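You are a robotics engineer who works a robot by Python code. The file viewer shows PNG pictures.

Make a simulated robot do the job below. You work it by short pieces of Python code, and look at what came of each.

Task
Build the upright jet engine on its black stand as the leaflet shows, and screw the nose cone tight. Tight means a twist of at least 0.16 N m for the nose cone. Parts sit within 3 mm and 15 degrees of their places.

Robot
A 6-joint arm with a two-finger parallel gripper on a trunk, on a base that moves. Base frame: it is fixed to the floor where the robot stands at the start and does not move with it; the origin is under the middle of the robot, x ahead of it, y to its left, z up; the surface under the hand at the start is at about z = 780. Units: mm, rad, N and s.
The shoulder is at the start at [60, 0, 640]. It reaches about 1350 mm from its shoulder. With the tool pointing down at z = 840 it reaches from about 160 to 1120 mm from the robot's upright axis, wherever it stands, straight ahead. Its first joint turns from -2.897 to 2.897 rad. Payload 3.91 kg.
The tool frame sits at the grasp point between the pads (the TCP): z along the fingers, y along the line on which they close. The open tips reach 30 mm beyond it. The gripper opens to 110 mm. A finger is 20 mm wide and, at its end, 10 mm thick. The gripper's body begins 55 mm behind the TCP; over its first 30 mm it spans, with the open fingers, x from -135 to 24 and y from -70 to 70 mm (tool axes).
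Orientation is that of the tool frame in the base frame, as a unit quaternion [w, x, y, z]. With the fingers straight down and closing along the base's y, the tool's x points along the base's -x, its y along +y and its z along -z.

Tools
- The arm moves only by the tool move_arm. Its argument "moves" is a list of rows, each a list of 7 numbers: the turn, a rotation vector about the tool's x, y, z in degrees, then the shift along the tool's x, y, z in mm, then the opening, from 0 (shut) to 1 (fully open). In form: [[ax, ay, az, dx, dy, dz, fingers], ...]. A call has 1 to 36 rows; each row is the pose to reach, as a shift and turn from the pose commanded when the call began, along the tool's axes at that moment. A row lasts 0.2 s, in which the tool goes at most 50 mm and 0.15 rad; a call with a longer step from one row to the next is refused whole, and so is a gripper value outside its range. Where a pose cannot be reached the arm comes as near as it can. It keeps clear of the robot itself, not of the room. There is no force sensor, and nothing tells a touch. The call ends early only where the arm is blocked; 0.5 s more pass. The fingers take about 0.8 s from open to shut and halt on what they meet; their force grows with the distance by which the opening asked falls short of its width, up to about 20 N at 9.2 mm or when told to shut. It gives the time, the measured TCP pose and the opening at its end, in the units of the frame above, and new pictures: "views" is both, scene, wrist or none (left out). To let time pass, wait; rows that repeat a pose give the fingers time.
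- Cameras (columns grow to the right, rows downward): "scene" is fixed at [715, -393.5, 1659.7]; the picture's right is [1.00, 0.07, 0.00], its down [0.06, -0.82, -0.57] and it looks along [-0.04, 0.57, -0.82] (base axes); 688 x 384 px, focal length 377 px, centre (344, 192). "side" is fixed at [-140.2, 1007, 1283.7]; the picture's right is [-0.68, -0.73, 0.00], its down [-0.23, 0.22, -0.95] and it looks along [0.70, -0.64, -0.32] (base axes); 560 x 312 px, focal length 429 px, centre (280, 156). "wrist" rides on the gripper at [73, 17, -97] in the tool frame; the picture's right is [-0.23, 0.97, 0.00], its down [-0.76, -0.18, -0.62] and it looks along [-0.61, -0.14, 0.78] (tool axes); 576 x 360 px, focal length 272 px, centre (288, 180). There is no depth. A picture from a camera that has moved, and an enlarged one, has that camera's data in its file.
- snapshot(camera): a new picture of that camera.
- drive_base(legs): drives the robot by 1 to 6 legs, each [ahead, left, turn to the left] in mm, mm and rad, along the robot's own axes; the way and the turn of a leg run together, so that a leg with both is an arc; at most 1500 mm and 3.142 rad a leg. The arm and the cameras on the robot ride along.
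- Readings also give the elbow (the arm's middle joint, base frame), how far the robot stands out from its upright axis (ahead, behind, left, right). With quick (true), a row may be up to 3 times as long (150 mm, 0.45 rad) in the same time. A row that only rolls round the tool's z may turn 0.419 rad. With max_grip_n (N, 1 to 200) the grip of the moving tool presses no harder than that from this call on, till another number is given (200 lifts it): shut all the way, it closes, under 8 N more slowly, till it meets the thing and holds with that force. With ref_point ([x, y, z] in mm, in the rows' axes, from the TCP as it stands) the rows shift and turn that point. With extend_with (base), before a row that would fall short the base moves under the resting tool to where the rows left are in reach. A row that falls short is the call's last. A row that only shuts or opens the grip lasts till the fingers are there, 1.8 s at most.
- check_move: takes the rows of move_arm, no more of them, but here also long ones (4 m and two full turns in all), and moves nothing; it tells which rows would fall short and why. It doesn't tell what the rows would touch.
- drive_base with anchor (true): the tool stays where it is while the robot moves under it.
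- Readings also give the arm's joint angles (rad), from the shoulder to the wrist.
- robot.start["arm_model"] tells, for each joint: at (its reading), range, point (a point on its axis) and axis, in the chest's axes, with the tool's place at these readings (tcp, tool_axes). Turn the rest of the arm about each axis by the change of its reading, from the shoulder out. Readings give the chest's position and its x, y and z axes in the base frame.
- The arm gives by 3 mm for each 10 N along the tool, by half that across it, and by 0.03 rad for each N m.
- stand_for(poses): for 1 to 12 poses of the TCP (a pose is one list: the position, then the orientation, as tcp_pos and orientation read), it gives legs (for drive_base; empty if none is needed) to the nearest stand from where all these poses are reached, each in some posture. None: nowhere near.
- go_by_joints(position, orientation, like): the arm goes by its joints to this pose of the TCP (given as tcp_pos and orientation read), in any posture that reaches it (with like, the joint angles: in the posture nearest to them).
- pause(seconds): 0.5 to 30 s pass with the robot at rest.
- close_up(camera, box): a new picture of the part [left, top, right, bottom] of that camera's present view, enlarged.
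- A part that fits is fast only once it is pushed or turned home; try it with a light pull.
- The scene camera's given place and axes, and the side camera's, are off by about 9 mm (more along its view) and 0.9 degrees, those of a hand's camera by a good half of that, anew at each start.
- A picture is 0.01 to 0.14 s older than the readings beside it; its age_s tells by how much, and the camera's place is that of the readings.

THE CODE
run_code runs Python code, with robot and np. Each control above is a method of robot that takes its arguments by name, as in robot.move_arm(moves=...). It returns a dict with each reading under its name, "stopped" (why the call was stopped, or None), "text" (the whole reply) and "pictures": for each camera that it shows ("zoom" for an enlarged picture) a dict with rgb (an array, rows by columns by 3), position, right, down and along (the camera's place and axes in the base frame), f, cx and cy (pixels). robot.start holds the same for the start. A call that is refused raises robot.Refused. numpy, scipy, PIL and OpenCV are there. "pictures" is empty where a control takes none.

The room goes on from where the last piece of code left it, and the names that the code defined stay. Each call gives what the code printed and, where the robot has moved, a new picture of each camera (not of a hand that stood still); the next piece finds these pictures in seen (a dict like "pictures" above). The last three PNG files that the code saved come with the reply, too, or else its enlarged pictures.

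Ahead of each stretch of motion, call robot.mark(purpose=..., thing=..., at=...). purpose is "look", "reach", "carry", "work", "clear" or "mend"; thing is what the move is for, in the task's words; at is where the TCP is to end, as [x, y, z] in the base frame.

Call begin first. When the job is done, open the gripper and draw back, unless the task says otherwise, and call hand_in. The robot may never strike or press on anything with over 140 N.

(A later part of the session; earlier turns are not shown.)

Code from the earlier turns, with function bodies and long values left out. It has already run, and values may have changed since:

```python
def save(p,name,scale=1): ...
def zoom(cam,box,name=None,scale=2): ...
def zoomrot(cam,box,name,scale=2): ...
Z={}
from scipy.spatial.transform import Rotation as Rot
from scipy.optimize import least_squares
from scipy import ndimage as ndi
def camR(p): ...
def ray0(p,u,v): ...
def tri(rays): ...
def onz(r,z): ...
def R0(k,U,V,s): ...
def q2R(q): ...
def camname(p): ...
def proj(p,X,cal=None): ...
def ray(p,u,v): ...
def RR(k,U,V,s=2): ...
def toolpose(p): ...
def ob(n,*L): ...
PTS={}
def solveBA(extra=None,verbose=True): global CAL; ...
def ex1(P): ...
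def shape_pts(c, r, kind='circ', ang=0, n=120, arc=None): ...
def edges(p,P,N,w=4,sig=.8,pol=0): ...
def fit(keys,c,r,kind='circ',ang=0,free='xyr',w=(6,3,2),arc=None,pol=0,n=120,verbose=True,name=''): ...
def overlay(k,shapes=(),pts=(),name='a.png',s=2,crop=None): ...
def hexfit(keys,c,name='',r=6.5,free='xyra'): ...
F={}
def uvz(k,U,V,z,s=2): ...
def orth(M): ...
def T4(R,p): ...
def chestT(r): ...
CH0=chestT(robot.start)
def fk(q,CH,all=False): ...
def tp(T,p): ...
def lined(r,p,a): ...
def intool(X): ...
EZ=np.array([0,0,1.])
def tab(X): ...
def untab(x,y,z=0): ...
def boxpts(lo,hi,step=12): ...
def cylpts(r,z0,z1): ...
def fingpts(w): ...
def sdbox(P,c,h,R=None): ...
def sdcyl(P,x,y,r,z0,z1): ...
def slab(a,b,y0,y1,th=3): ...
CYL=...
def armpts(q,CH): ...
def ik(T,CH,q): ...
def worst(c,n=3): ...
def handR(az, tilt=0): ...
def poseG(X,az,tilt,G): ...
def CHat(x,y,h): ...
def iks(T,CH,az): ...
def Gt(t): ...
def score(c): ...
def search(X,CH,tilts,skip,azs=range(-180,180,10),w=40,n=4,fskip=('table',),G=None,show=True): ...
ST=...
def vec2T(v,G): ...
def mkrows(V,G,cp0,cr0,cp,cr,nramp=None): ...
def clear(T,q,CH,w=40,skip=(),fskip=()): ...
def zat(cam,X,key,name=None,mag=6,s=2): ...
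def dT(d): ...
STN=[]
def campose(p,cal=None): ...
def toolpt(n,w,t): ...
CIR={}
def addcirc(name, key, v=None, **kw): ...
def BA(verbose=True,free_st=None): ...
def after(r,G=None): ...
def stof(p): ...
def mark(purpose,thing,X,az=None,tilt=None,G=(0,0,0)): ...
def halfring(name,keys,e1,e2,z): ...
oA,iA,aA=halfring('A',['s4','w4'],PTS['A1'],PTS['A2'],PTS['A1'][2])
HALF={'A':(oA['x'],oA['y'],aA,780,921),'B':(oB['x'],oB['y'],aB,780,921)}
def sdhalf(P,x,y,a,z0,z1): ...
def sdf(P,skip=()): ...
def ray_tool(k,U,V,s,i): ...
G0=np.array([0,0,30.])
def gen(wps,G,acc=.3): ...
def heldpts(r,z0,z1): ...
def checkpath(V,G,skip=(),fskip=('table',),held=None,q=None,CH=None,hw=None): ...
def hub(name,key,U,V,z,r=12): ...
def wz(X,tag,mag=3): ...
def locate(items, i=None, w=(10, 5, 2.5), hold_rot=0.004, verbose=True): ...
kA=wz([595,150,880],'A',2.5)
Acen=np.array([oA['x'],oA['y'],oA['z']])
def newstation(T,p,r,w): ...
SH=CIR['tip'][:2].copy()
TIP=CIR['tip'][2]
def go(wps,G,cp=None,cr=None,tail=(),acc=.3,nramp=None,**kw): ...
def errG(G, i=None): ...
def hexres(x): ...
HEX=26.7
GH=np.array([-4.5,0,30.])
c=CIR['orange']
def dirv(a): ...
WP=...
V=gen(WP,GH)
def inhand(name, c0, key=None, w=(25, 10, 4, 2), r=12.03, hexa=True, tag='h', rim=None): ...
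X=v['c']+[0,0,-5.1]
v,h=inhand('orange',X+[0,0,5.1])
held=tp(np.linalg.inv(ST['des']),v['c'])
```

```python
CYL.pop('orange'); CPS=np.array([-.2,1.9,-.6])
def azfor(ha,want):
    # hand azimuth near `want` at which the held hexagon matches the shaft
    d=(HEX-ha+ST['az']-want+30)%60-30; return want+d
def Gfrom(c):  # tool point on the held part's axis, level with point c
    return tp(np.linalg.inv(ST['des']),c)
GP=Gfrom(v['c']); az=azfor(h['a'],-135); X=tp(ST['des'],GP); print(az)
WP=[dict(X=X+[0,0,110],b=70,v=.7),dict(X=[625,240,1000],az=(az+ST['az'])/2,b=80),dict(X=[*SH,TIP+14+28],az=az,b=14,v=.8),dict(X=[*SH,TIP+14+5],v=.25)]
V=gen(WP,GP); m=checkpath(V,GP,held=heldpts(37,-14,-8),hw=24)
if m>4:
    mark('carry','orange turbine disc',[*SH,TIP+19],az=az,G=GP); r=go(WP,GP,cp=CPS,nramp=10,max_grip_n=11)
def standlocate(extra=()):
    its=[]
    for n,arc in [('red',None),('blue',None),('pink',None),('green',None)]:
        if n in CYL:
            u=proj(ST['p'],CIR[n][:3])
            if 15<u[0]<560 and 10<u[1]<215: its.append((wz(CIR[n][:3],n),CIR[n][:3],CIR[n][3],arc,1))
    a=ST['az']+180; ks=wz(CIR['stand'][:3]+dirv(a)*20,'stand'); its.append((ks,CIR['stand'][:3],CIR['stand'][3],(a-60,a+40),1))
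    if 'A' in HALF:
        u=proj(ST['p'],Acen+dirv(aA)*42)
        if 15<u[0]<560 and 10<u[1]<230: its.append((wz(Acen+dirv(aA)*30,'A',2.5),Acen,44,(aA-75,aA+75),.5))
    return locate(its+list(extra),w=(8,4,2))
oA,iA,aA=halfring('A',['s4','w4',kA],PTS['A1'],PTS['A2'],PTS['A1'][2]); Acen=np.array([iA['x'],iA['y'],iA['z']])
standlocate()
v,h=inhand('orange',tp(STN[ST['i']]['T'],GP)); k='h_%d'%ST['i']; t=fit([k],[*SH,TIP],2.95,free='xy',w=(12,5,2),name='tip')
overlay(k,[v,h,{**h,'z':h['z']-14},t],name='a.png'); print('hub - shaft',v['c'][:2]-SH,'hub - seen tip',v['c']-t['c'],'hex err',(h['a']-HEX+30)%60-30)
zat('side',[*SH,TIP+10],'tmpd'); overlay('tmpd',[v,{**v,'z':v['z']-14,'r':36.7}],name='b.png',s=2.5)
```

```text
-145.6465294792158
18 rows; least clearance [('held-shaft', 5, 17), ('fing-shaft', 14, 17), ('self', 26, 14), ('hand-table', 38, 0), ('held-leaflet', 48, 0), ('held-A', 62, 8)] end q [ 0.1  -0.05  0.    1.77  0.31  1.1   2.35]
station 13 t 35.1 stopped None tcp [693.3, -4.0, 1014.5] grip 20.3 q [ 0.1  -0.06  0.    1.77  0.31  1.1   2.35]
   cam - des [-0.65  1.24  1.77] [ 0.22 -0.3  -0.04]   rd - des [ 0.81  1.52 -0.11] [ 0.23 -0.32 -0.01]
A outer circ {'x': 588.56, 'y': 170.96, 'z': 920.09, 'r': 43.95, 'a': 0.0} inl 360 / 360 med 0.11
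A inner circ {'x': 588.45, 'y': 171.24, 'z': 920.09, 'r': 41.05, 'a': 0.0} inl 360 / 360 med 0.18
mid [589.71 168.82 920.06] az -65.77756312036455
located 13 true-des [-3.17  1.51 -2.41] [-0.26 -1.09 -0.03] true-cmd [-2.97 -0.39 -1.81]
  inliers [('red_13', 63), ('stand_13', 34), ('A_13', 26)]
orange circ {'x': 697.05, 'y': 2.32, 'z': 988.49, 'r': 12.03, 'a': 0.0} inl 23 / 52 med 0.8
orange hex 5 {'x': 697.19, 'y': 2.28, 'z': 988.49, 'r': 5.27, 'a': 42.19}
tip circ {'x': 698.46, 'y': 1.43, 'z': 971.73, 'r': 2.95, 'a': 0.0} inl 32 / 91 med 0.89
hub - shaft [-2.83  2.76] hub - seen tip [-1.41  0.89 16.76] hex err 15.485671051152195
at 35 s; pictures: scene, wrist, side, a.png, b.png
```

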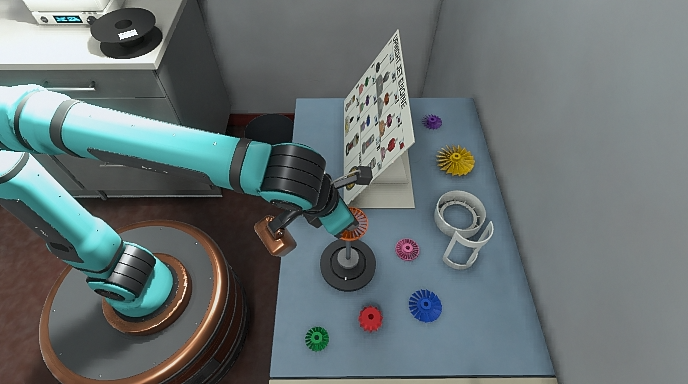

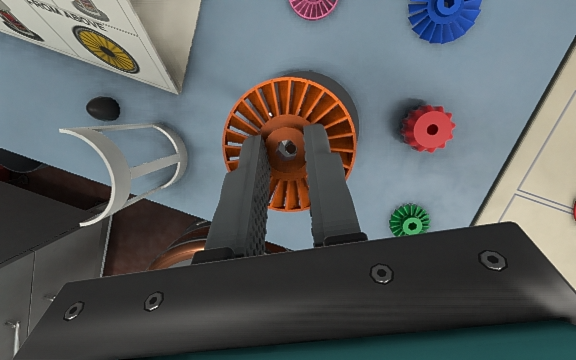

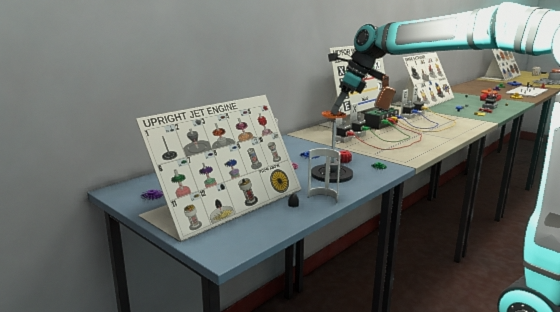

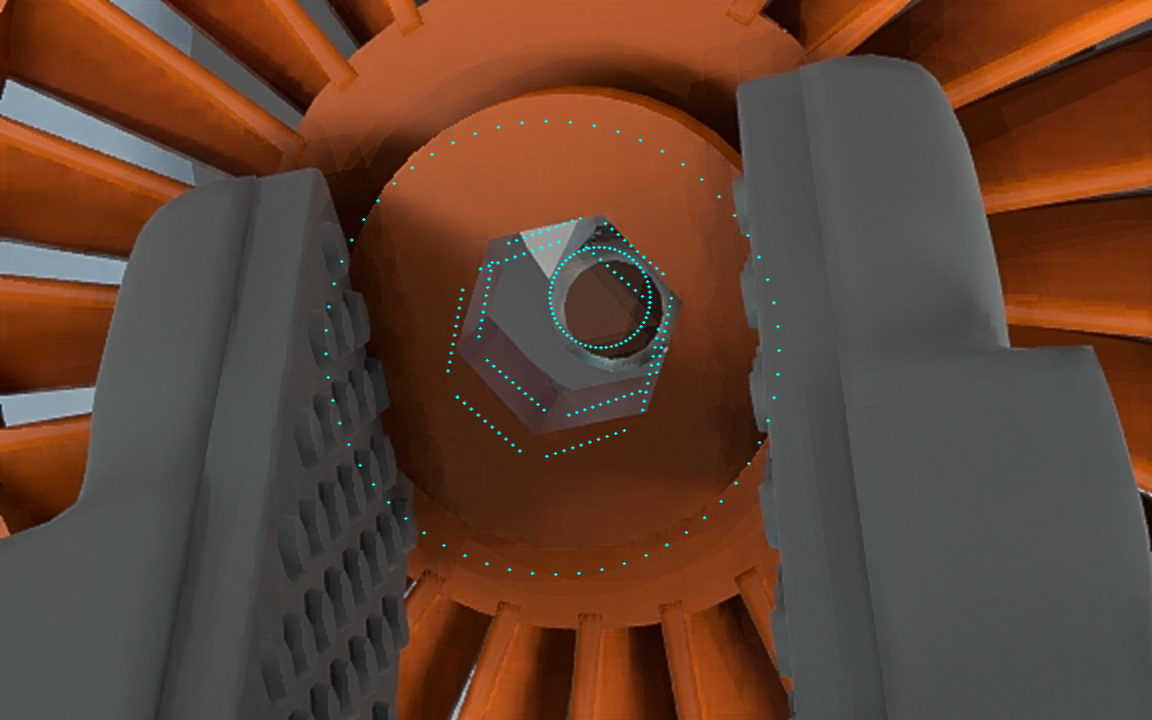

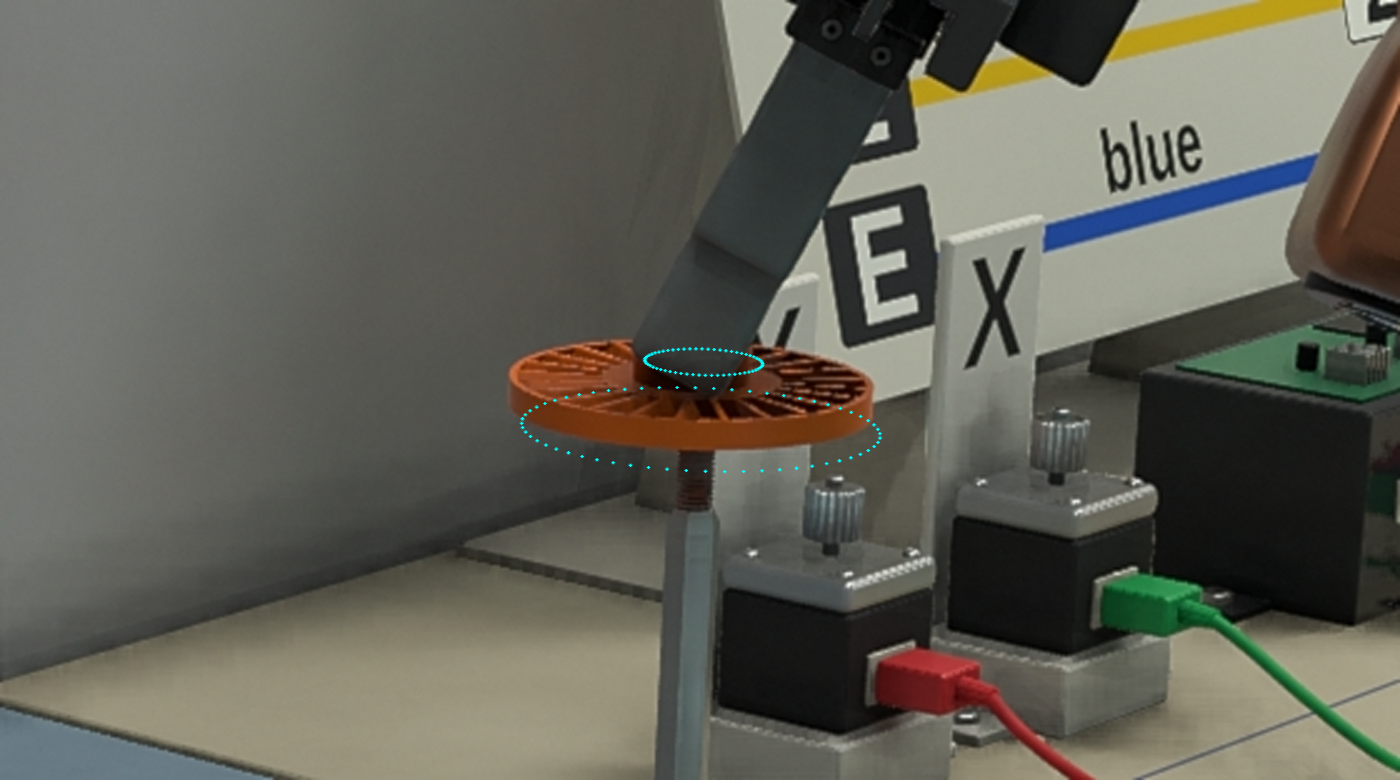

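```python
i=ST['i']; STN[i]['T']=ST['des'].copy()
kg=wz(CIR['green'][:3],'green',4); kr=wz(CIR['red'][:3],'red',4); kb=wz(CIR['blue'][:3],'blue',4)
kA='A_%d'%i
locate([(kr,CIR['red'][:3],CIR['red'][3],None,1),(kr,CIR['red'][:3],6.15,None,1),(kg,CIR['green'][:3],12.03,None,1),(kb,CIR['blue'][:3],12.03,None,1),(kA,Acen,44,(aA-75,aA+75),.3),(kA,Acen,41,(aA-75,aA+75),.3)],w=(6,4,2),hold_rot=.002)
overlay(kg,[dict(zip('xyzr',CIR['green']))],name='a.png'); overlay(kA,[dict(zip('xyzr',[*Acen,44])),dict(zip('xyzr',[*Acen,41]))],name='b.png')
kd=wz([*SH,985],'disc',2.2); save(Z[kd],'c.png',2)
```

```text
located 13 true-des [-0.36  0.47  0.58] [ 0.18 -0.3  -0.11] true-cmd [-0.16 -1.43  1.18]
  inliers [('red_13', 65), ('red_13', 72), ('green_13', 65), ('blue_13', 39), ('A_13', 70), ('A_13', 71)]
at 35 s; pictures: a.png, b.png, c.png
```

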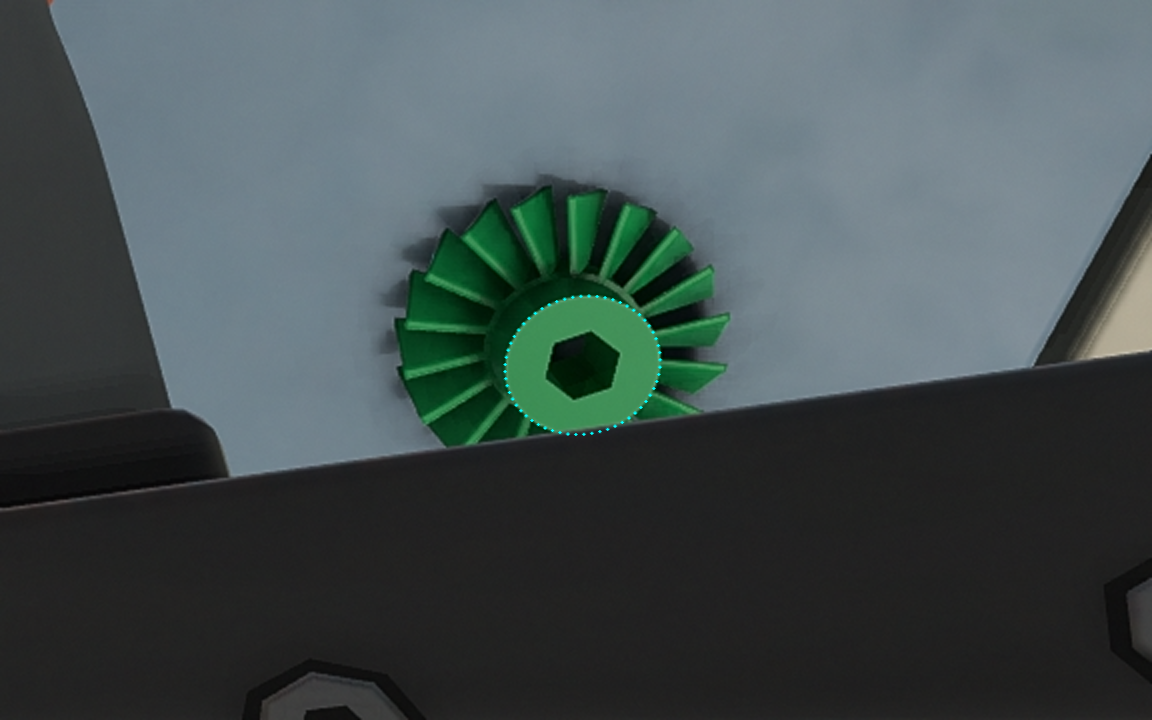

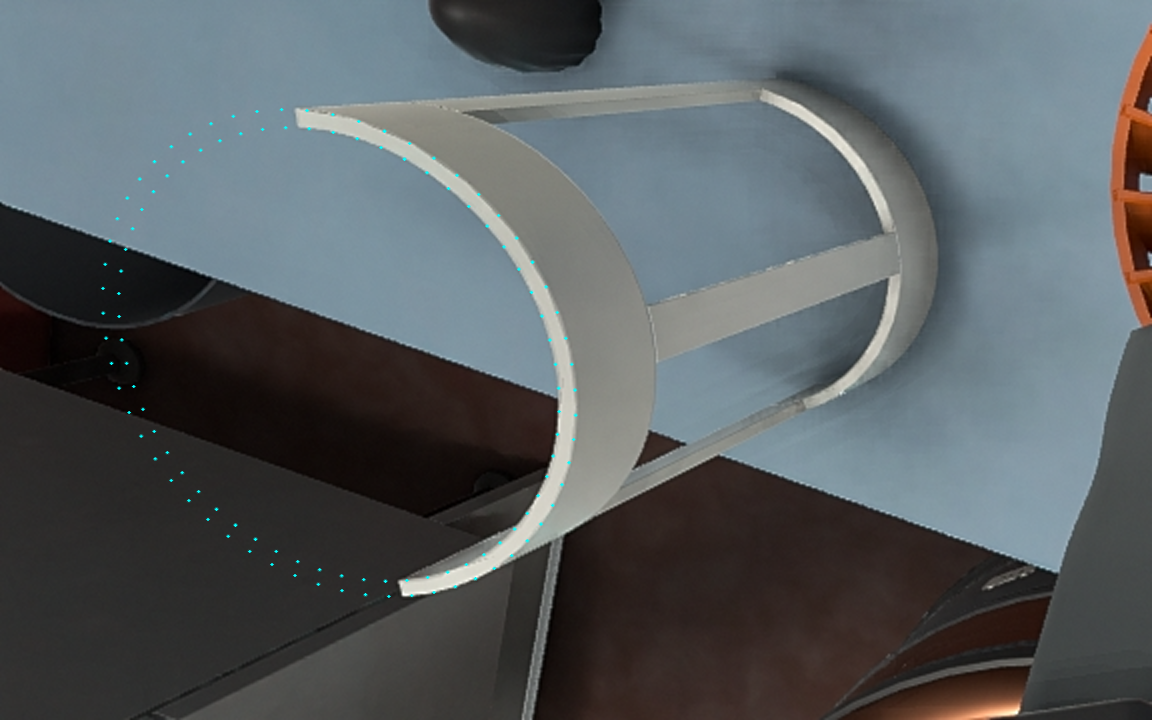

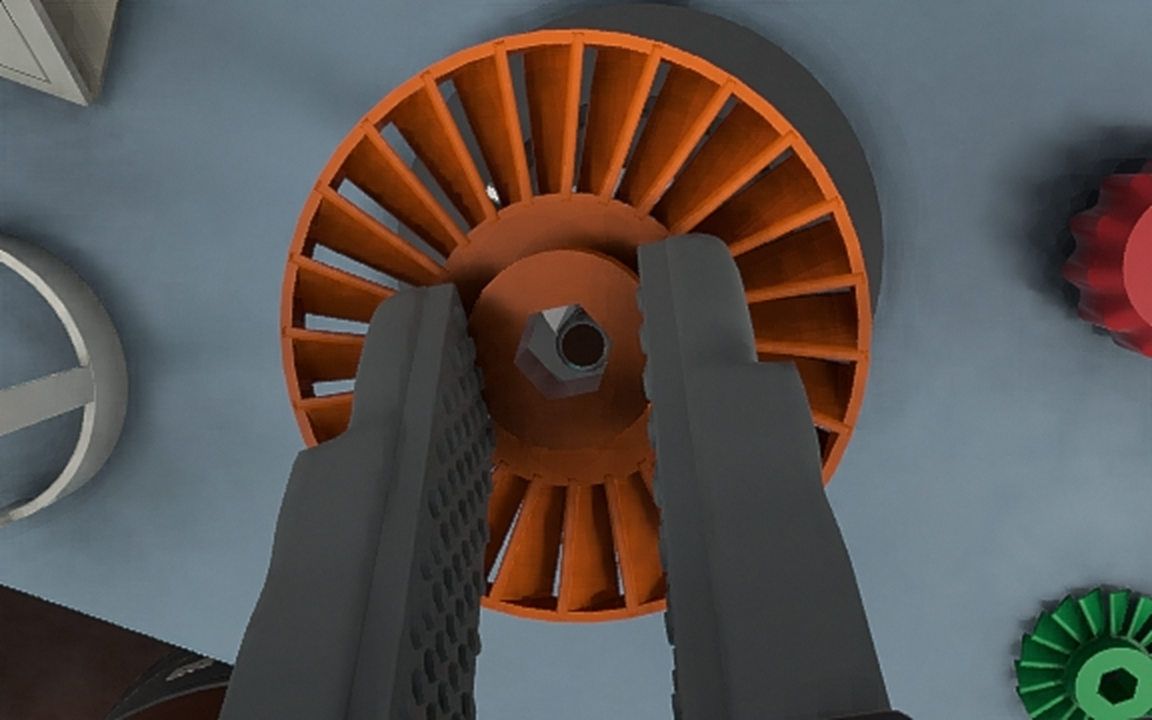

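```python
def edgesT(p,P,Tn,N,w=4,sig=.8,pol=0):
    if '_f' not in p: p['_f']=p['rgb'].astype(float)
    uv=proj(p,P); t=proj(p,P+.01*Tn)-uv; t/=np.linalg.norm(t,axis=1)[:,None]
    n=np.c_[t[:,1],-t[:,0]]; n*=np.sign(np.sum(n*(proj(p,P+.01*N)-uv),1))[:,None]
    s=np.arange(-w,w+.01,.125); prof=0
    for k in (-1,0,1):
        q=uv[:,None]+s[None,:,None]*n[:,None]+k*t[:,None]*.7
        prof=prof+np.stack([ndi.map_coordinates(p['_f'][...,c],[q[...,1]-.5,q[...,0]-.5],order=1,mode='nearest') for c in range(3)],-1)/3
    g=ndi.gaussian_filter1d(prof,sig*8,axis=1,order=1,mode='nearest')*8
    m=np.linalg.norm(g,axis=2) if pol==0 else pol*g.sum(2)/1.7
    i=m.argmax(1); H,W=p['rgb'].shape[:2]
    ok=(i>1)&(i<len(s)-2)&(m.max(1)>2)&(uv[:,0]>3)&(uv[:,0]<W-3)&(uv[:,1]>3)&(uv[:,1]<H-3)
    return uv+s[i][:,None]*n,n,ok
def body(T0,items,w=(6,3,2),free=(1,1,1,1,1,1),name='',tiltprior=.05):
    # items: key, (P,N[,Tangent]) local, weight. returns pose
    x=np.zeros(6); fr=np.array(free,bool)
    def mk(x): return T4(Rot.from_rotvec(x[3:]).as_matrix()@T0[:3,:3],T0[:3,3]+x[:3])
    for ww in w:
        T=mk(x); E=[]
        for k,g,wt in items:
            P,N=g[:2]; Tn=g[2] if len(g)>2 else np.cross(EZ,N)
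            e,nn,ok=edgesT(Z[k],tp(T,P),Tn@T[:3,:3].T,N@T[:3,:3].T,ww); E.append((k,P[ok],e[ok],nn[ok],wt))
        def res(y):
            z=x.copy(); z[fr]=y; T=mk(z)
            return np.concatenate([wt*np.sum((proj(Z[k],tp(T,P))-e)*nn,1) for k,P,e,nn,wt in E]+[z[:3]/50,z[3:5]/tiltprior*.3,z[5:]*.3])
        s=least_squares(res,x[fr],x_scale=np.array([1,1,1,.02,.02,.02])[fr],loss='cauchy',f_scale=ww/6); x[fr]=s.x
    T=mk(x); print(name,'at',T[:3,3],'axis (deg)',np.degrees(T[:2,2]),'yaw',round(float(np.degrees(np.arctan2(T[1,0],T[0,0]))),2),[(k,int((abs(np.sum((proj(Z[k],tp(T,P))-e)*nn,1))<.6).sum()),len(P)) for k,P,e,nn,wt in E]); return T
def circ(r,z,arc=None,n=72): return shape_pts([0,0,z],r,'circ',0,n,arc)
def hexa(r=5.3,z=0): return shape_pts([0,0,z],r,'hex',0,72)
def yawT(c,a): return T4(Rot.from_euler('z',a,degrees=True).as_matrix(),c)
def showbody(k,T,items,name,s=2,extra=()): overlay(k,[tp(T,g[0]) for kk,g,wt in items if kk==k]+list(extra),name=name,s=s)
k='h_13'; C=np.array([uvz(k,u,v_,991.5) for u,v_ in [(603,214),(683,300),(645,411),(537,434),(459,348),(490,239)]]); cc=C.mean(0); print(cc,np.linalg.norm(C-cc,axis=1)); a=np.degrees(np.angle(np.sum(((C-cc)[:,0]+1j*(C-cc)[:,1])**6))/6)+30; print(a)
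zat('scene',[*SH,985],'tmps')
IT=[(k,hexa(),1),(k,circ(12.03,0,(a*0-40,50)),1),(k,circ(12.03,0,(150,195)),.5),(kd,circ(36.7,-8,(-90,100)),1),(kd,circ(36.7,-8,(165,195)),1),('tmpd',circ(36.7,-14,(20,170)),1),('tmpd',circ(36.7,-8,(20,170)),1),('tmps',circ(36.7,-8,(-140,40)),1)]
TD=body(yawT(cc,a),IT,w=(8,5,3,2),name='orange')
t=fit([k],uvz(k,614,309,TIP),2.95,free='xy',w=(4,2),name='tip')
showbody(k,TD,IT,'a.png',extra=[t]); showbody('tmpd',TD,IT,'b.png',2.5); showbody(kd,TD,IT,'c.png')
print('bore bottom - shaft',tp(TD,[0,0,-14])-[*SH,TIP],'seen tip - known',t['c'][:2]-SH)
```

```text
[701.26   1.09 991.5 ] [6.09 6.14 6.05 6.1  6.02 6.11]
35.62689818084445
orange at [701.38   1.05 992.77] axis (deg) [-0.59  1.89] yaw 35.8 [('h_13', 58, 72), ('h_13', 47, 72), ('h_13', 12, 54), ('disc_13', 13, 70), ('disc_13', 53, 57), ('tmpd', 48, 72), ('tmpd', 35, 70), ('tmps', 23, 72)]
tip circ {'x': 699.92, 'y': -0.24, 'z': 971.73, 'r': 2.95, 'a': 0.0} inl 120 / 120 med 0.13
bore bottom - shaft [1.65 1.03 7.04] seen tip - known [0.04 0.2 ]
at 35 s; pictures: a.png, b.png, c.png
```

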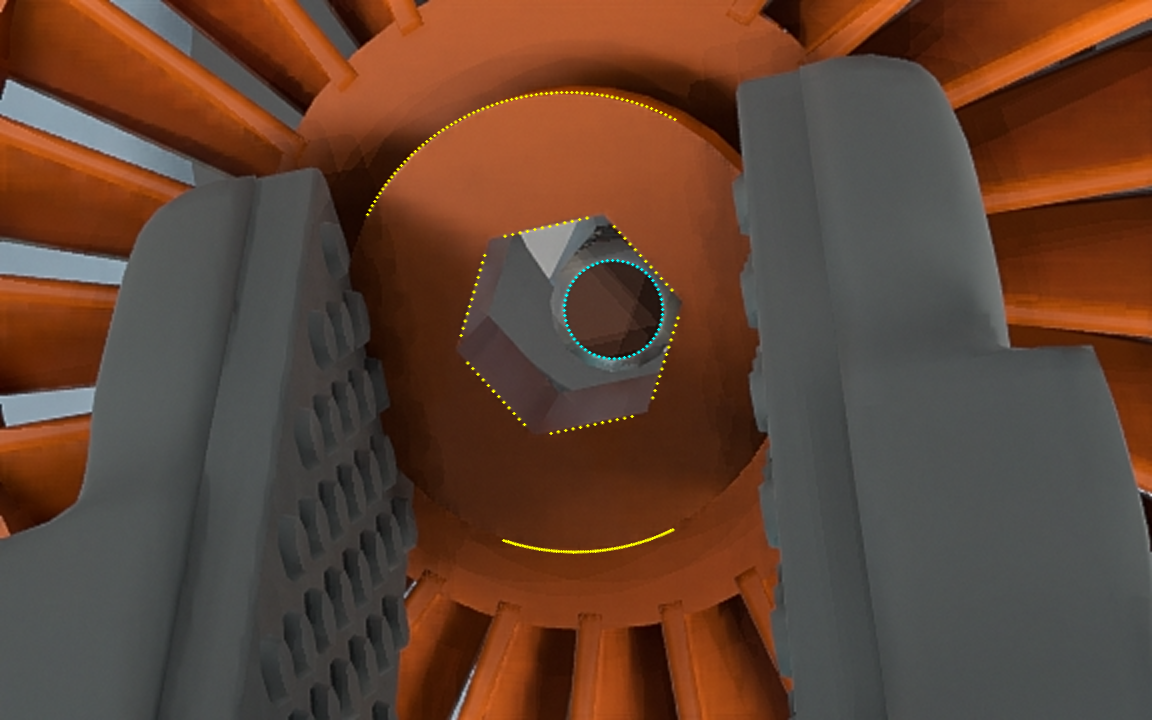

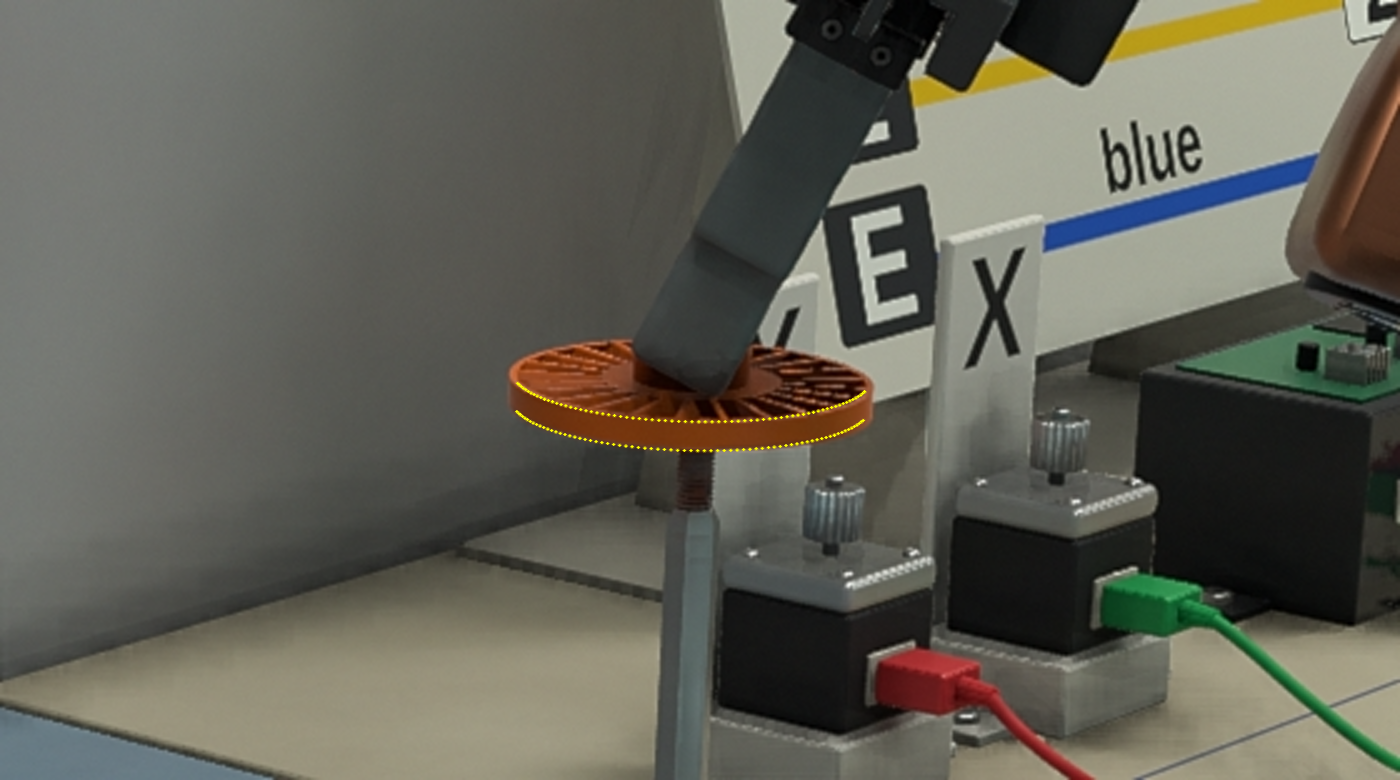

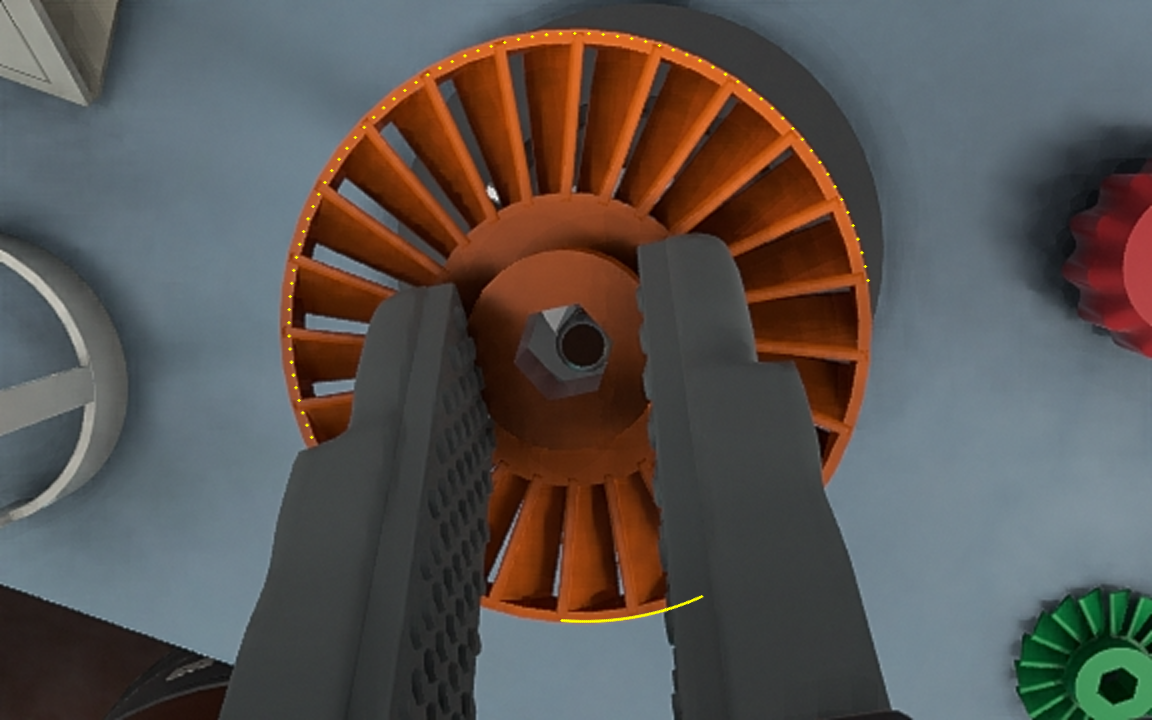

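```python
IT=[(k,hexa(),1),(k,circ(12.03,0,(-40,50)),1),(kd,circ(37.1,-8,(-120,100)),1),(kd,circ(37.1,-8,(150,175)),1),('tmpd',circ(37.1,-14,(20,170)),1),('tmpd',circ(37.1,-8,(20,170)),1),('tmps',circ(37.1,-8,(-140,40)),1)]
TD=body(TD,IT,w=(4,3,2),name='orange')
ST['rx']=0.;ST['ry']=0.
def vec2T(v,G):
    R=handR(v[3],v[4])
    if len(v)>6: R=Rot.from_rotvec(np.radians([v[6],v[7],0])).as_matrix()@R
    return T4(R,v[:3]-R@np.asarray(G,float))
def curvec(G): return np.r_[tp(ST['des'],G),ST['az'],ST['tilt'],ST['w'],ST['rx'],ST['ry']]
def gen(wps,G,acc=.3):
    G=np.asarray(G,float); V=[curvec(G)]; sp=[]; bl=[]
    for w in wps:
        v=V[-1].copy()
        if 'X' in w: v[:3]=w['X']
        if 'dX' in w: v[:3]+=w['dX']
        for i,k in ((3,'az'),(4,'tilt'),(5,'w'),(6,'rx'),(7,'ry')):
            if k in w: v[i]=w[k]
        V.append(v); sp.append(w.get('v',.9)); bl.append(w.get('b',40))
    def dist(a,b):
        A,B=vec2T(a,G),vec2T(b,G); return max(np.linalg.norm(A[:3,3]-B[:3,3])/50,np.linalg.norm(a[:3]-b[:3])/50,np.radians(np.linalg.norm((a-b)[[3,4,6,7]]))/.15,abs(a[5]-b[5])/28,1e-6)
    D=[V[0]];S=[sp[0]]; last=V[0]
    for i in range(1,len(V)):
        if i<len(V)-1 and bl[i-1]>0:
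            fa=min(.5 if i>1 else .9,bl[i-1]/50/dist(V[i],V[i-1])); fb=min(.5 if i<len(V)-2 else .9,bl[i-1]/50/dist(V[i],V[i+1]))
            a=V[i]+(V[i-1]-V[i])*fa; b=V[i]+(V[i+1]-V[i])*fb
            for t in np.linspace(0,1,41)[1:]: D.append(last+(a-last)*t); S.append(sp[i-1])
            for t in np.linspace(0,1,21)[1:]: D.append((1-t)**2*a+2*t*(1-t)*V[i]+t*t*b); S.append(sp[i-1]*(1-t)+sp[i]*t)
            last=b
        else:
            for t in np.linspace(0,1,41)[1:]: D.append(last+(V[i]-last)*t); S.append(sp[i-1])
            last=V[i]
    D=np.array(D); ds=np.array([dist(D[i],D[i+1]) for i in range(len(D)-1)]); v=np.array(S,float); v[0]=min(v[0],.1); v[-1]=min(v[-1],.03)
    for i in range(len(ds)): v[i+1]=min(v[i+1],np.sqrt(v[i]**2+2*acc*ds[i]))
    for i in range(len(ds))[::-1]: v[i]=min(v[i],np.sqrt(v[i+1]**2+2*acc*.7*ds[i]))
    t=np.r_[0,np.cumsum(ds*2/(v[:-1]+v[1:]))]; n=max(1,int(np.ceil(t[-1]-1e-6))); tt=np.linspace(0,t[-1],n+1)[1:]
    return np.stack([np.interp(tt,t,D[:,j]) for j in range(8)],1)
def go(wps,G,cp=None,cr=None,tail=(),acc=.3,nramp=None,**kw):
    V=gen(wps,G,acc) if len(wps) else np.zeros((0,8))
    base=V[-1] if len(V) else curvec(G)
    for w in tail: b=base.copy(); b[5]=w; V=np.vstack([V,b])
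    cp=ST['cp'] if cp is None else np.array(cp,float); cr=ST['cr'] if cr is None else np.array(cr,float)
    while len(V):
        W,V=V[:36],V[36:]
        rows,Ts=mkrows(W,G,ST['cp'],ST['cr'],cp,cr,nramp); r=robot.move_arm(moves=rows,views='wrist',**kw)
        ST.update(T=Ts[-1],az=W[-1,3],tilt=W[-1,4],w=W[-1,5],rx=W[-1,6],ry=W[-1,7],des=vec2T(W[-1],G),cp=cp,cr=cr)
        if r['stopped']: print(r['text']); break
    after(r,G); return r
def yawof(T): return np.degrees(np.arctan2(T[1,0],T[0,0]))
def alignto(TD,target,yaw=None,sym=60,level=1.):
    # held body at true pose TD (its origin) -> target point, level, yaw matched. returns G and a waypoint
    G=tp(np.linalg.inv(STN[ST['i']]['T']),TD[:3,3]); X=tp(ST['des'],G)+(np.array(target)-TD[:3,3])
    dy=0 if yaw is None else (yaw-yawof(TD)+sym/2)%sym-sym/2
    rv=np.degrees(np.cross(TD[:3,2],EZ))*level+[ST['rx'],ST['ry'],0]; rv=Rot.from_euler('z',dy,degrees=True).apply(rv)
    print('shift',np.array(target)-TD[:3,3],'yaw',round(dy,2),'level',rv[:2])
    return G,dict(X=X,az=ST['az']+dy,rx=rv[0],ry=rv[1])
GP,w1=alignto(TD,[*(SH+[0.02,.1]),TIP+14+3],HEX)
WP=[w1|dict(v=.3,b=1),dict(dX=[0,0,-34],v=.12)]
V=gen(WP,GP); print(V.round(1)); checkpath(V,GP,hw=22)
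```

```text
orange at [701.29   1.1  992.14] axis (deg) [-0.04  0.09] yaw 35.6 [('h_13', 71, 72), ('h_13', 67, 72), ('disc_13', 42, 72), ('disc_13', 72, 72), ('tmpd', 68, 72), ('tmpd', 19, 71), ('tmps', 33, 69)]
shift [-1.39 -1.44 -3.41] yaw -8.9 level [0.1  0.02]
[[ 701.2    0.3  990.8 -147.6   25.     0.     0.     0. ]
 [ 700.8   -0.1  989.8 -150.    25.     0.     0.     0. ]
 [ 700.4   -0.5  988.9 -152.5   25.     0.     0.1    0. ]
 [ 700.1   -0.9  987.8 -154.5   25.     0.     0.1    0. ]
 [ 700.1   -0.9  982.  -154.5   25.     0.     0.1    0. ]
 [ 700.1   -0.9  976.2 -154.5   25.     0.     0.1    0. ]
 [ 700.1   -0.9  970.4 -154.5   25.     0.     0.1    0. ]
 [ 700.1   -0.9  964.7 -154.5   25.     0.     0.1    0. ]
 [ 700.1   -0.9  958.9 -154.5   25.     0.     0.1    0. ]
 [ 700.1   -0.9  954.1 -154.5   25.     0.     0.1    0. ]]
10 rows; least clearance [('fing-shaft', 5, 6), ('self', 28, 0), ('hand-shaft', 62, 9), ('fing-g1', 122, 9), ('fing-A', 139, 9), ('hand-A', 143, 9)] end q [ 0.08 -0.06  0.    1.85  0.26  0.99  2.52]
at 35 s; pictures: none, as the robot has not moved
```

```python
HB=np.linalg.inv(STN[ST['i']]['T'])@TD
mark('carry','orange turbine disc',[*SH,838],az=w1['az'],G=GP)
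r=go(WP,GP)
def recheck(HB,name,its=None):
    T0=STN[ST['i']]['T']@HB; k=wz(T0[:3,3],'h',5); a=ST['az']+180-yawof(T0)
    IT=[(k,hexa(),1),(k,circ(12.03,0,(a-50,a+50)),1),(k,circ(12.03,0,(a+160,a+200)),.5)]
    T=body(T0,IT,w=(12,6,3,2),free=(1,1,1,0,0,1),name=name); showbody(k,T,IT,'a.png'); print('moved in grip',T[:3,3]-T0[:3,3],round(yawof(T)-yawof(T0),1)); return T
T=recheck(HB,'orange'); zat('side',[*SH,TIP-15],'tmpd','b.png',s=2.5)
```

```text
station 14 t 37.6 stopped None tcp [690.9, -5.2, 977.7] grip 20.3 q [ 0.08 -0.07  0.    1.85  0.26  0.99  2.52]
   cam - des [0.34 3.19 0.32] [ 0.13 -0.1   0.29]   rd - des [0.63 0.34 0.5 ] [ 0.02 -0.1   0.24]
orange at [700.05  -0.81 953.32] axis (deg) [0.33 0.13] yaw 26.15 [('h_14', 49, 65), ('h_14', 71, 72), ('h_14', 72, 72)]
moved in grip [-0.08  0.05 -0.76] -0.7
at 38 s; pictures: scene, wrist, side, a.png, b.png
```

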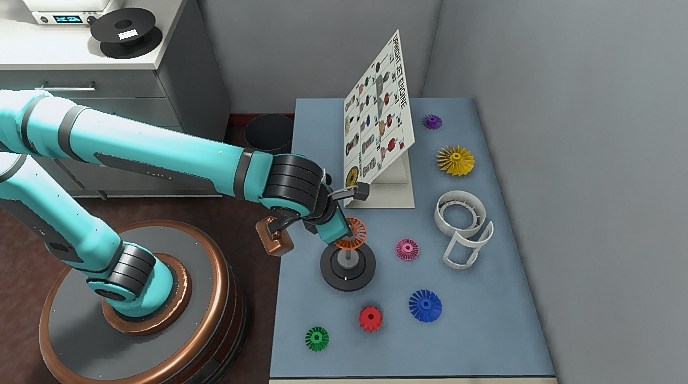

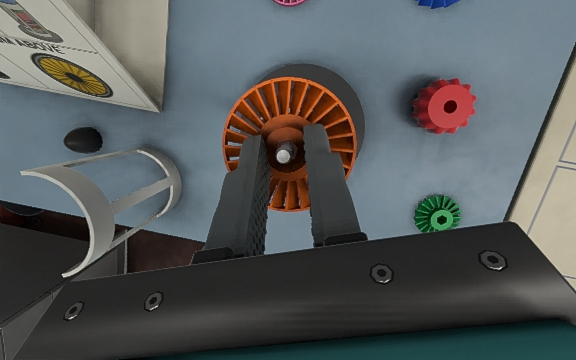

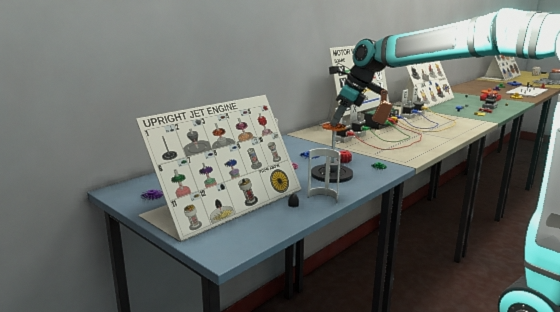

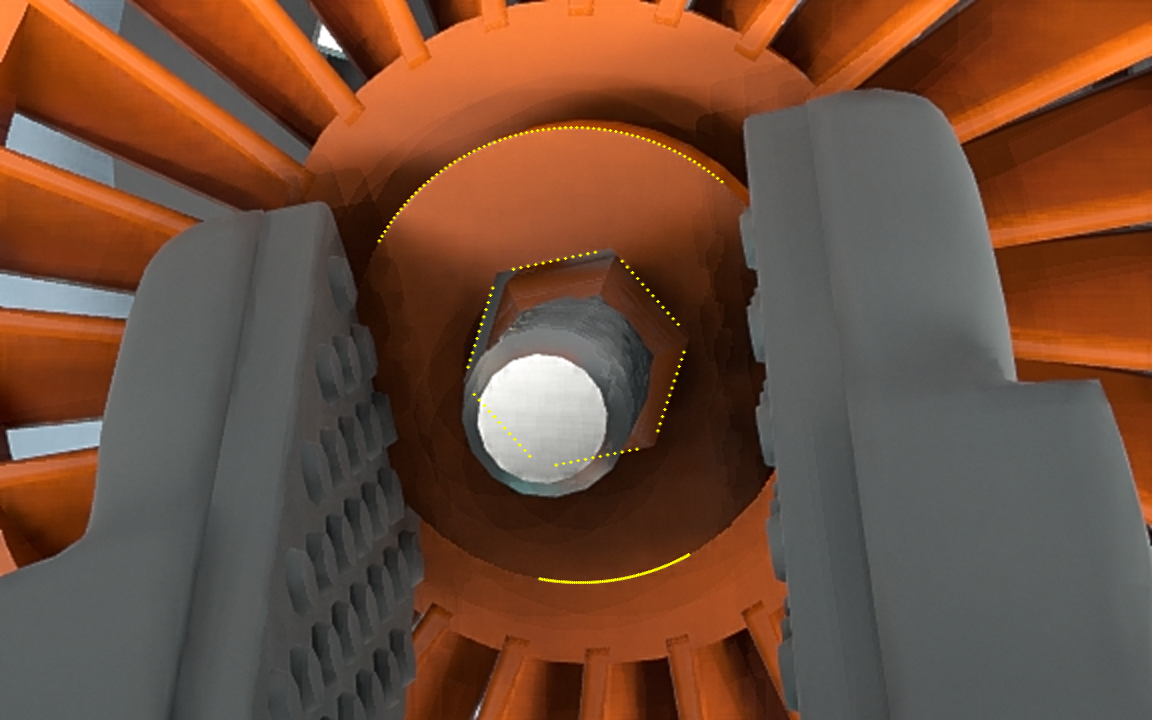

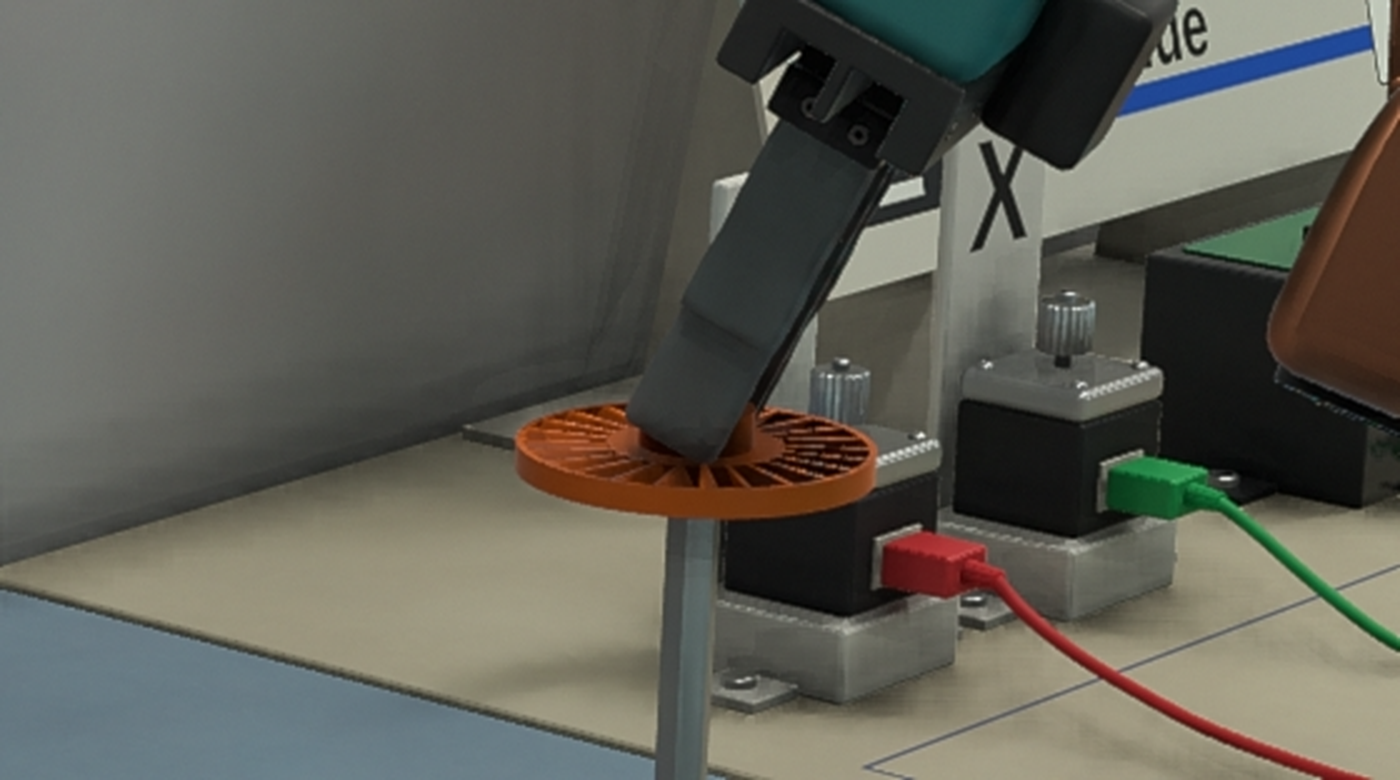

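```python
X=tp(ST['des'],GP); X[2]=838.3; X[1]-=.5
r=go([dict(X=X,v=.45)],GP)
T=recheck(HB,'orange'); zat('side',[*SH,835],'tmpd','b.png',s=2.5)
```

```text
station 15 t 39.5 stopped None tcp [691.1, -4.6, 862.1] grip 20.3 q [ 0.08 -0.02  0.    2.02  0.31  0.78  2.43]
   cam - des [0.53 1.31 0.53] [ 0.19 -0.24  0.3 ]   rd - des [0.83 1.44 0.69] [ 0.16 -0.21  0.29]
orange at [699.81  -1.43 837.59] axis (deg) [0.33 0.13] yaw 26.28 [('h_15', 38, 41), ('h_15', 71, 72), ('h_15', 50, 54)]
moved in grip [-0.32 -0.06 -0.71] -0.5
at 39 s; pictures: scene, wrist, side, a.png, b.png
```

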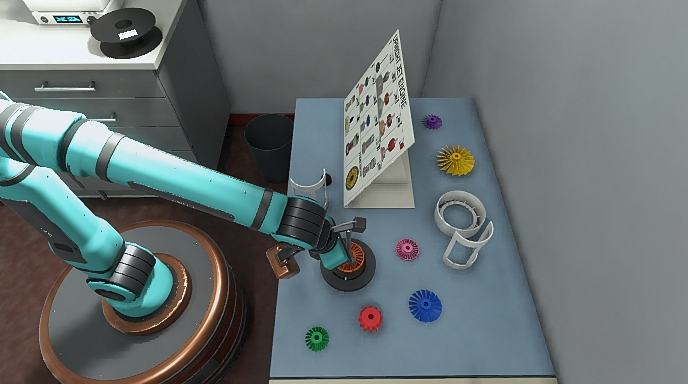

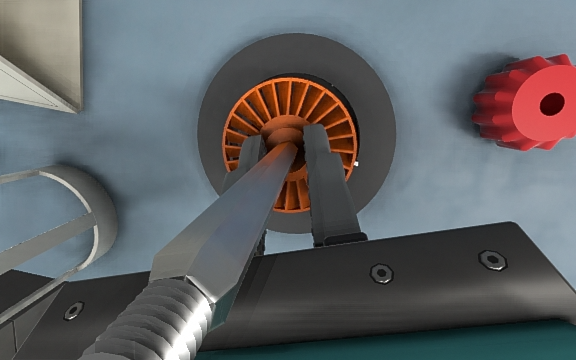

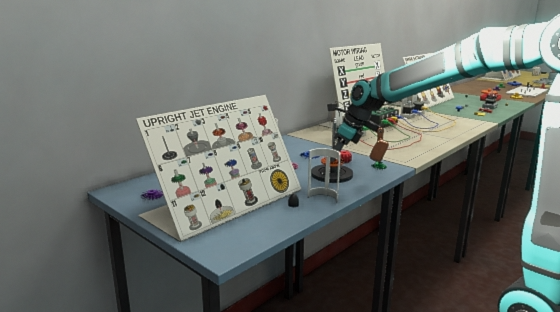

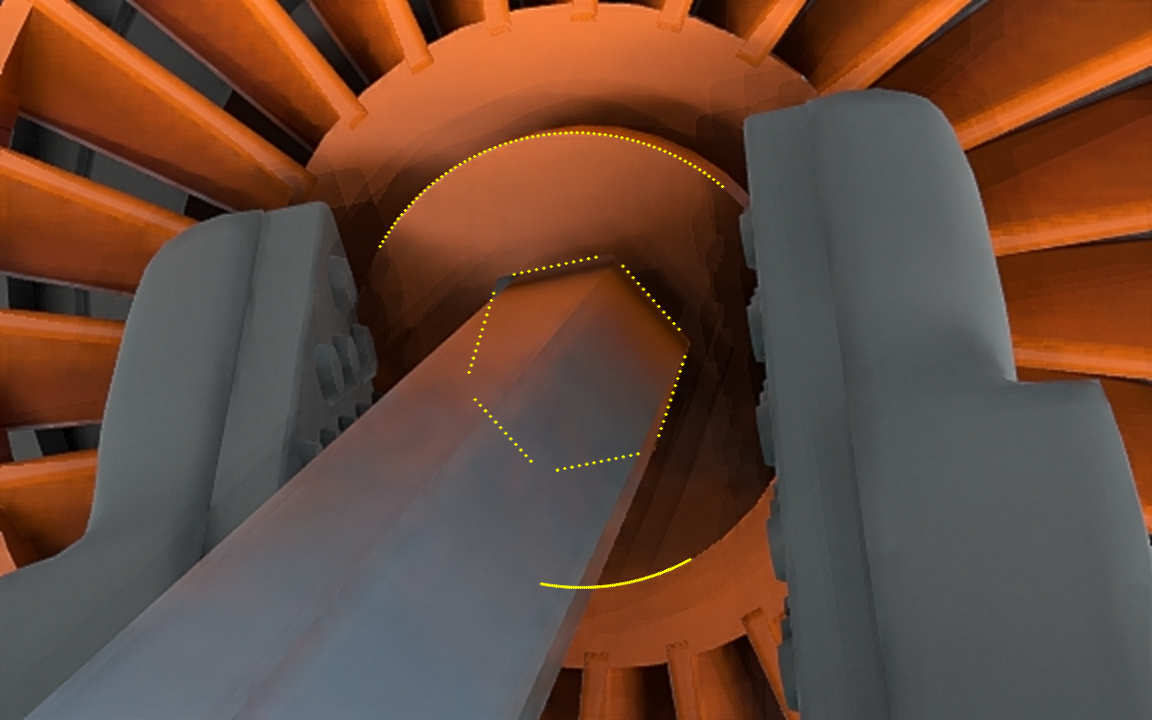

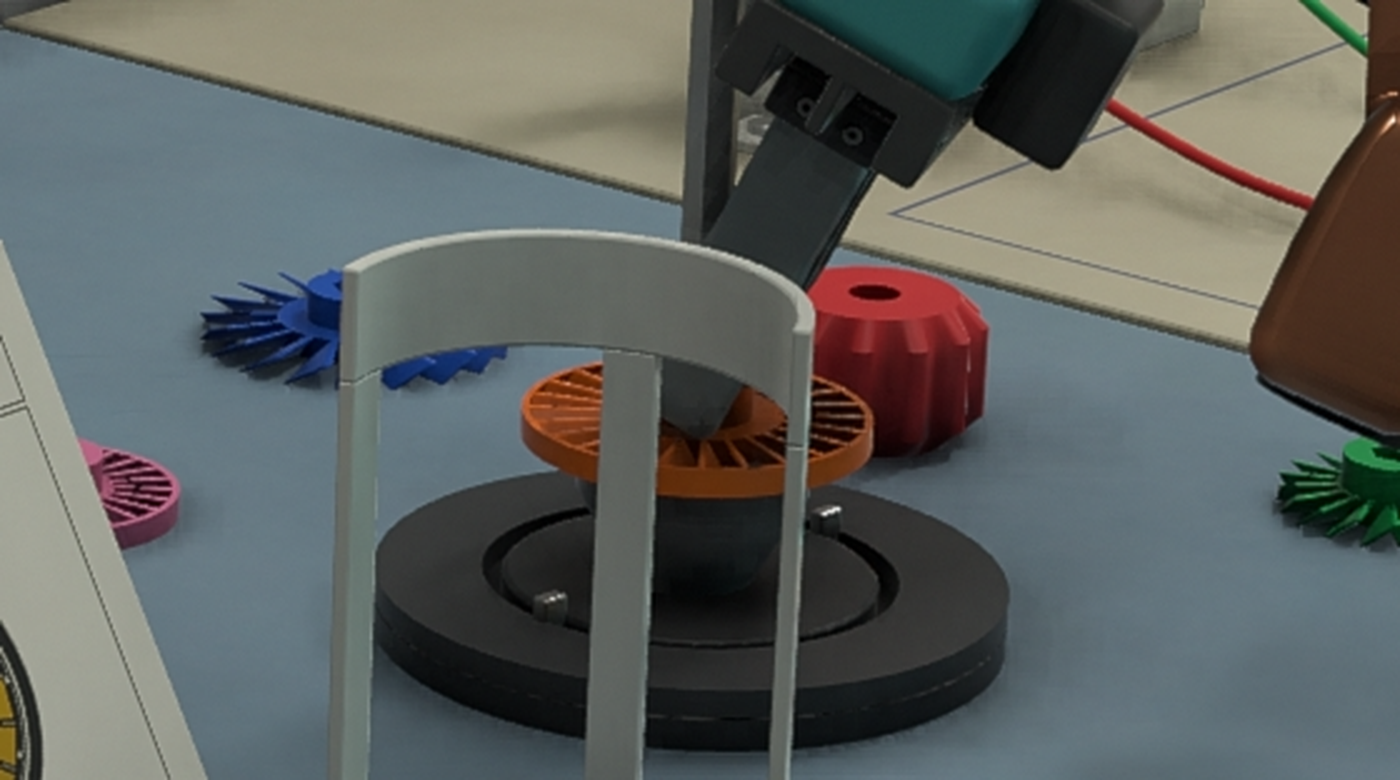

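```python
mark('clear','orange turbine disc',tp(ST['des'],GP),G=GP)
r=go([],GP,tail=[36])
CYL['o1']=(SH[0],SH[1],37.1,823,829.4); CYL['o2']=(SH[0],SH[1],12,823,837.4)
c=CIR['pink']; CYL['pink']=(c[0],c[1],30,779,785.3); CYL['pinkh']=(c[0],c[1],12,779,793.3); CYL['blue']=(883.8,-89.5,38,779,787); CYL['blueh']=(883.8,-89.5,12,779,793.3)
azp=F['pinkh']['a']-120; X=tp(ST['des'],GH); S3=np.r_[SH,0]
WP=[dict(X=X+dirv(-150)*22+[0,0,28],b=20,v=.7,rx=0,ry=0),dict(X=S3+dirv(-125)*70+[0,0,875],az=-135,b=35),dict(X=S3+dirv(-50)*100+[0,0,875],az=-102,b=50),dict(X=[c[0],c[1],845],az=azp,w=36,b=35),dict(X=[c[0],c[1],795],v=.5)]
V=gen(WP,GH); m=checkpath(V,GH); print(V[:,:6].round(0)); checkpath(V[2:],GH,skip=('pinkh','pink'))
T=poseG([c[0],c[1],788.2],azp,25,GH); print(worst(clear(T,iks(T,CH0,azp)[0],CH0,32,('pink','pinkh'),('table',)),5))
```

```text
station 16 t 40.0 stopped None tcp [689.8, -3.7, 860.8] grip 36.5 q [ 0.08 -0.02  0.    2.02  0.31  0.78  2.44]
   cam - des [-0.32  3.47 -0.93] [ 0.15 -0.17  0.2 ]   rd - des [-0.47  2.34 -0.61] [ 0.18 -0.18  0.15]
15 rows; least clearance [('fing-pinkh', 7, 14), ('fing-pink', 7, 14), ('fing-o2', 8, 0), ('fing-o1', 10, 0), ('fing-shaft', 11, 0), ('hand-shaft', 14, 0)] end q [0.06 0.38 0.   1.58 0.46 1.24 1.36]
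[[ 692.   -6.  842. -155.   25.   36.]
 [ 678.  -17.  860. -153.   25.   36.]
 [ 670.  -33.  867. -146.   25.   36.]
 [ 664.  -50.  872. -138.   25.   36.]
 [ 673.  -60.  875. -131.   25.   36.]
 [ 696.  -65.  875. -123.   25.   36.]
 [ 720.  -69.  875. -116.   25.   36.]
 [ 744.  -73.  875. -108.   25.   36.]
 [ 774.  -57.  870. -101.   25.   36.]
 [ 799.  -23.  862.  -97.   25.   36.]
 [ 822.   13.  854.  -94.   25.   36.]
 [ 840.   41.  841.  -92.   25.   36.]
 [ 846.   50.  818.  -91.   25.   36.]
 [ 846.   50.  801.  -91.   25.   36.]
 [ 846.   50.  795.  -91.   25.   36.]]
13 rows; least clearance [('hand-red', 22, 12), ('hand-blueh', 23, 12), ('fing-shaft', 24, 0), ('hand-blue', 26, 12), ('hand-B', 28, 11), ('hand-table', 33, 12)] end q [0.06 0.38 0.   1.58 0.46 1.24 1.36]
[('hand-blueh', 17), ('hand-blue', 19), ('hand-red', 20), ('hand-table', 26), ('hand-B', 28)]
at 40 s; pictures: scene, wrist, side
```

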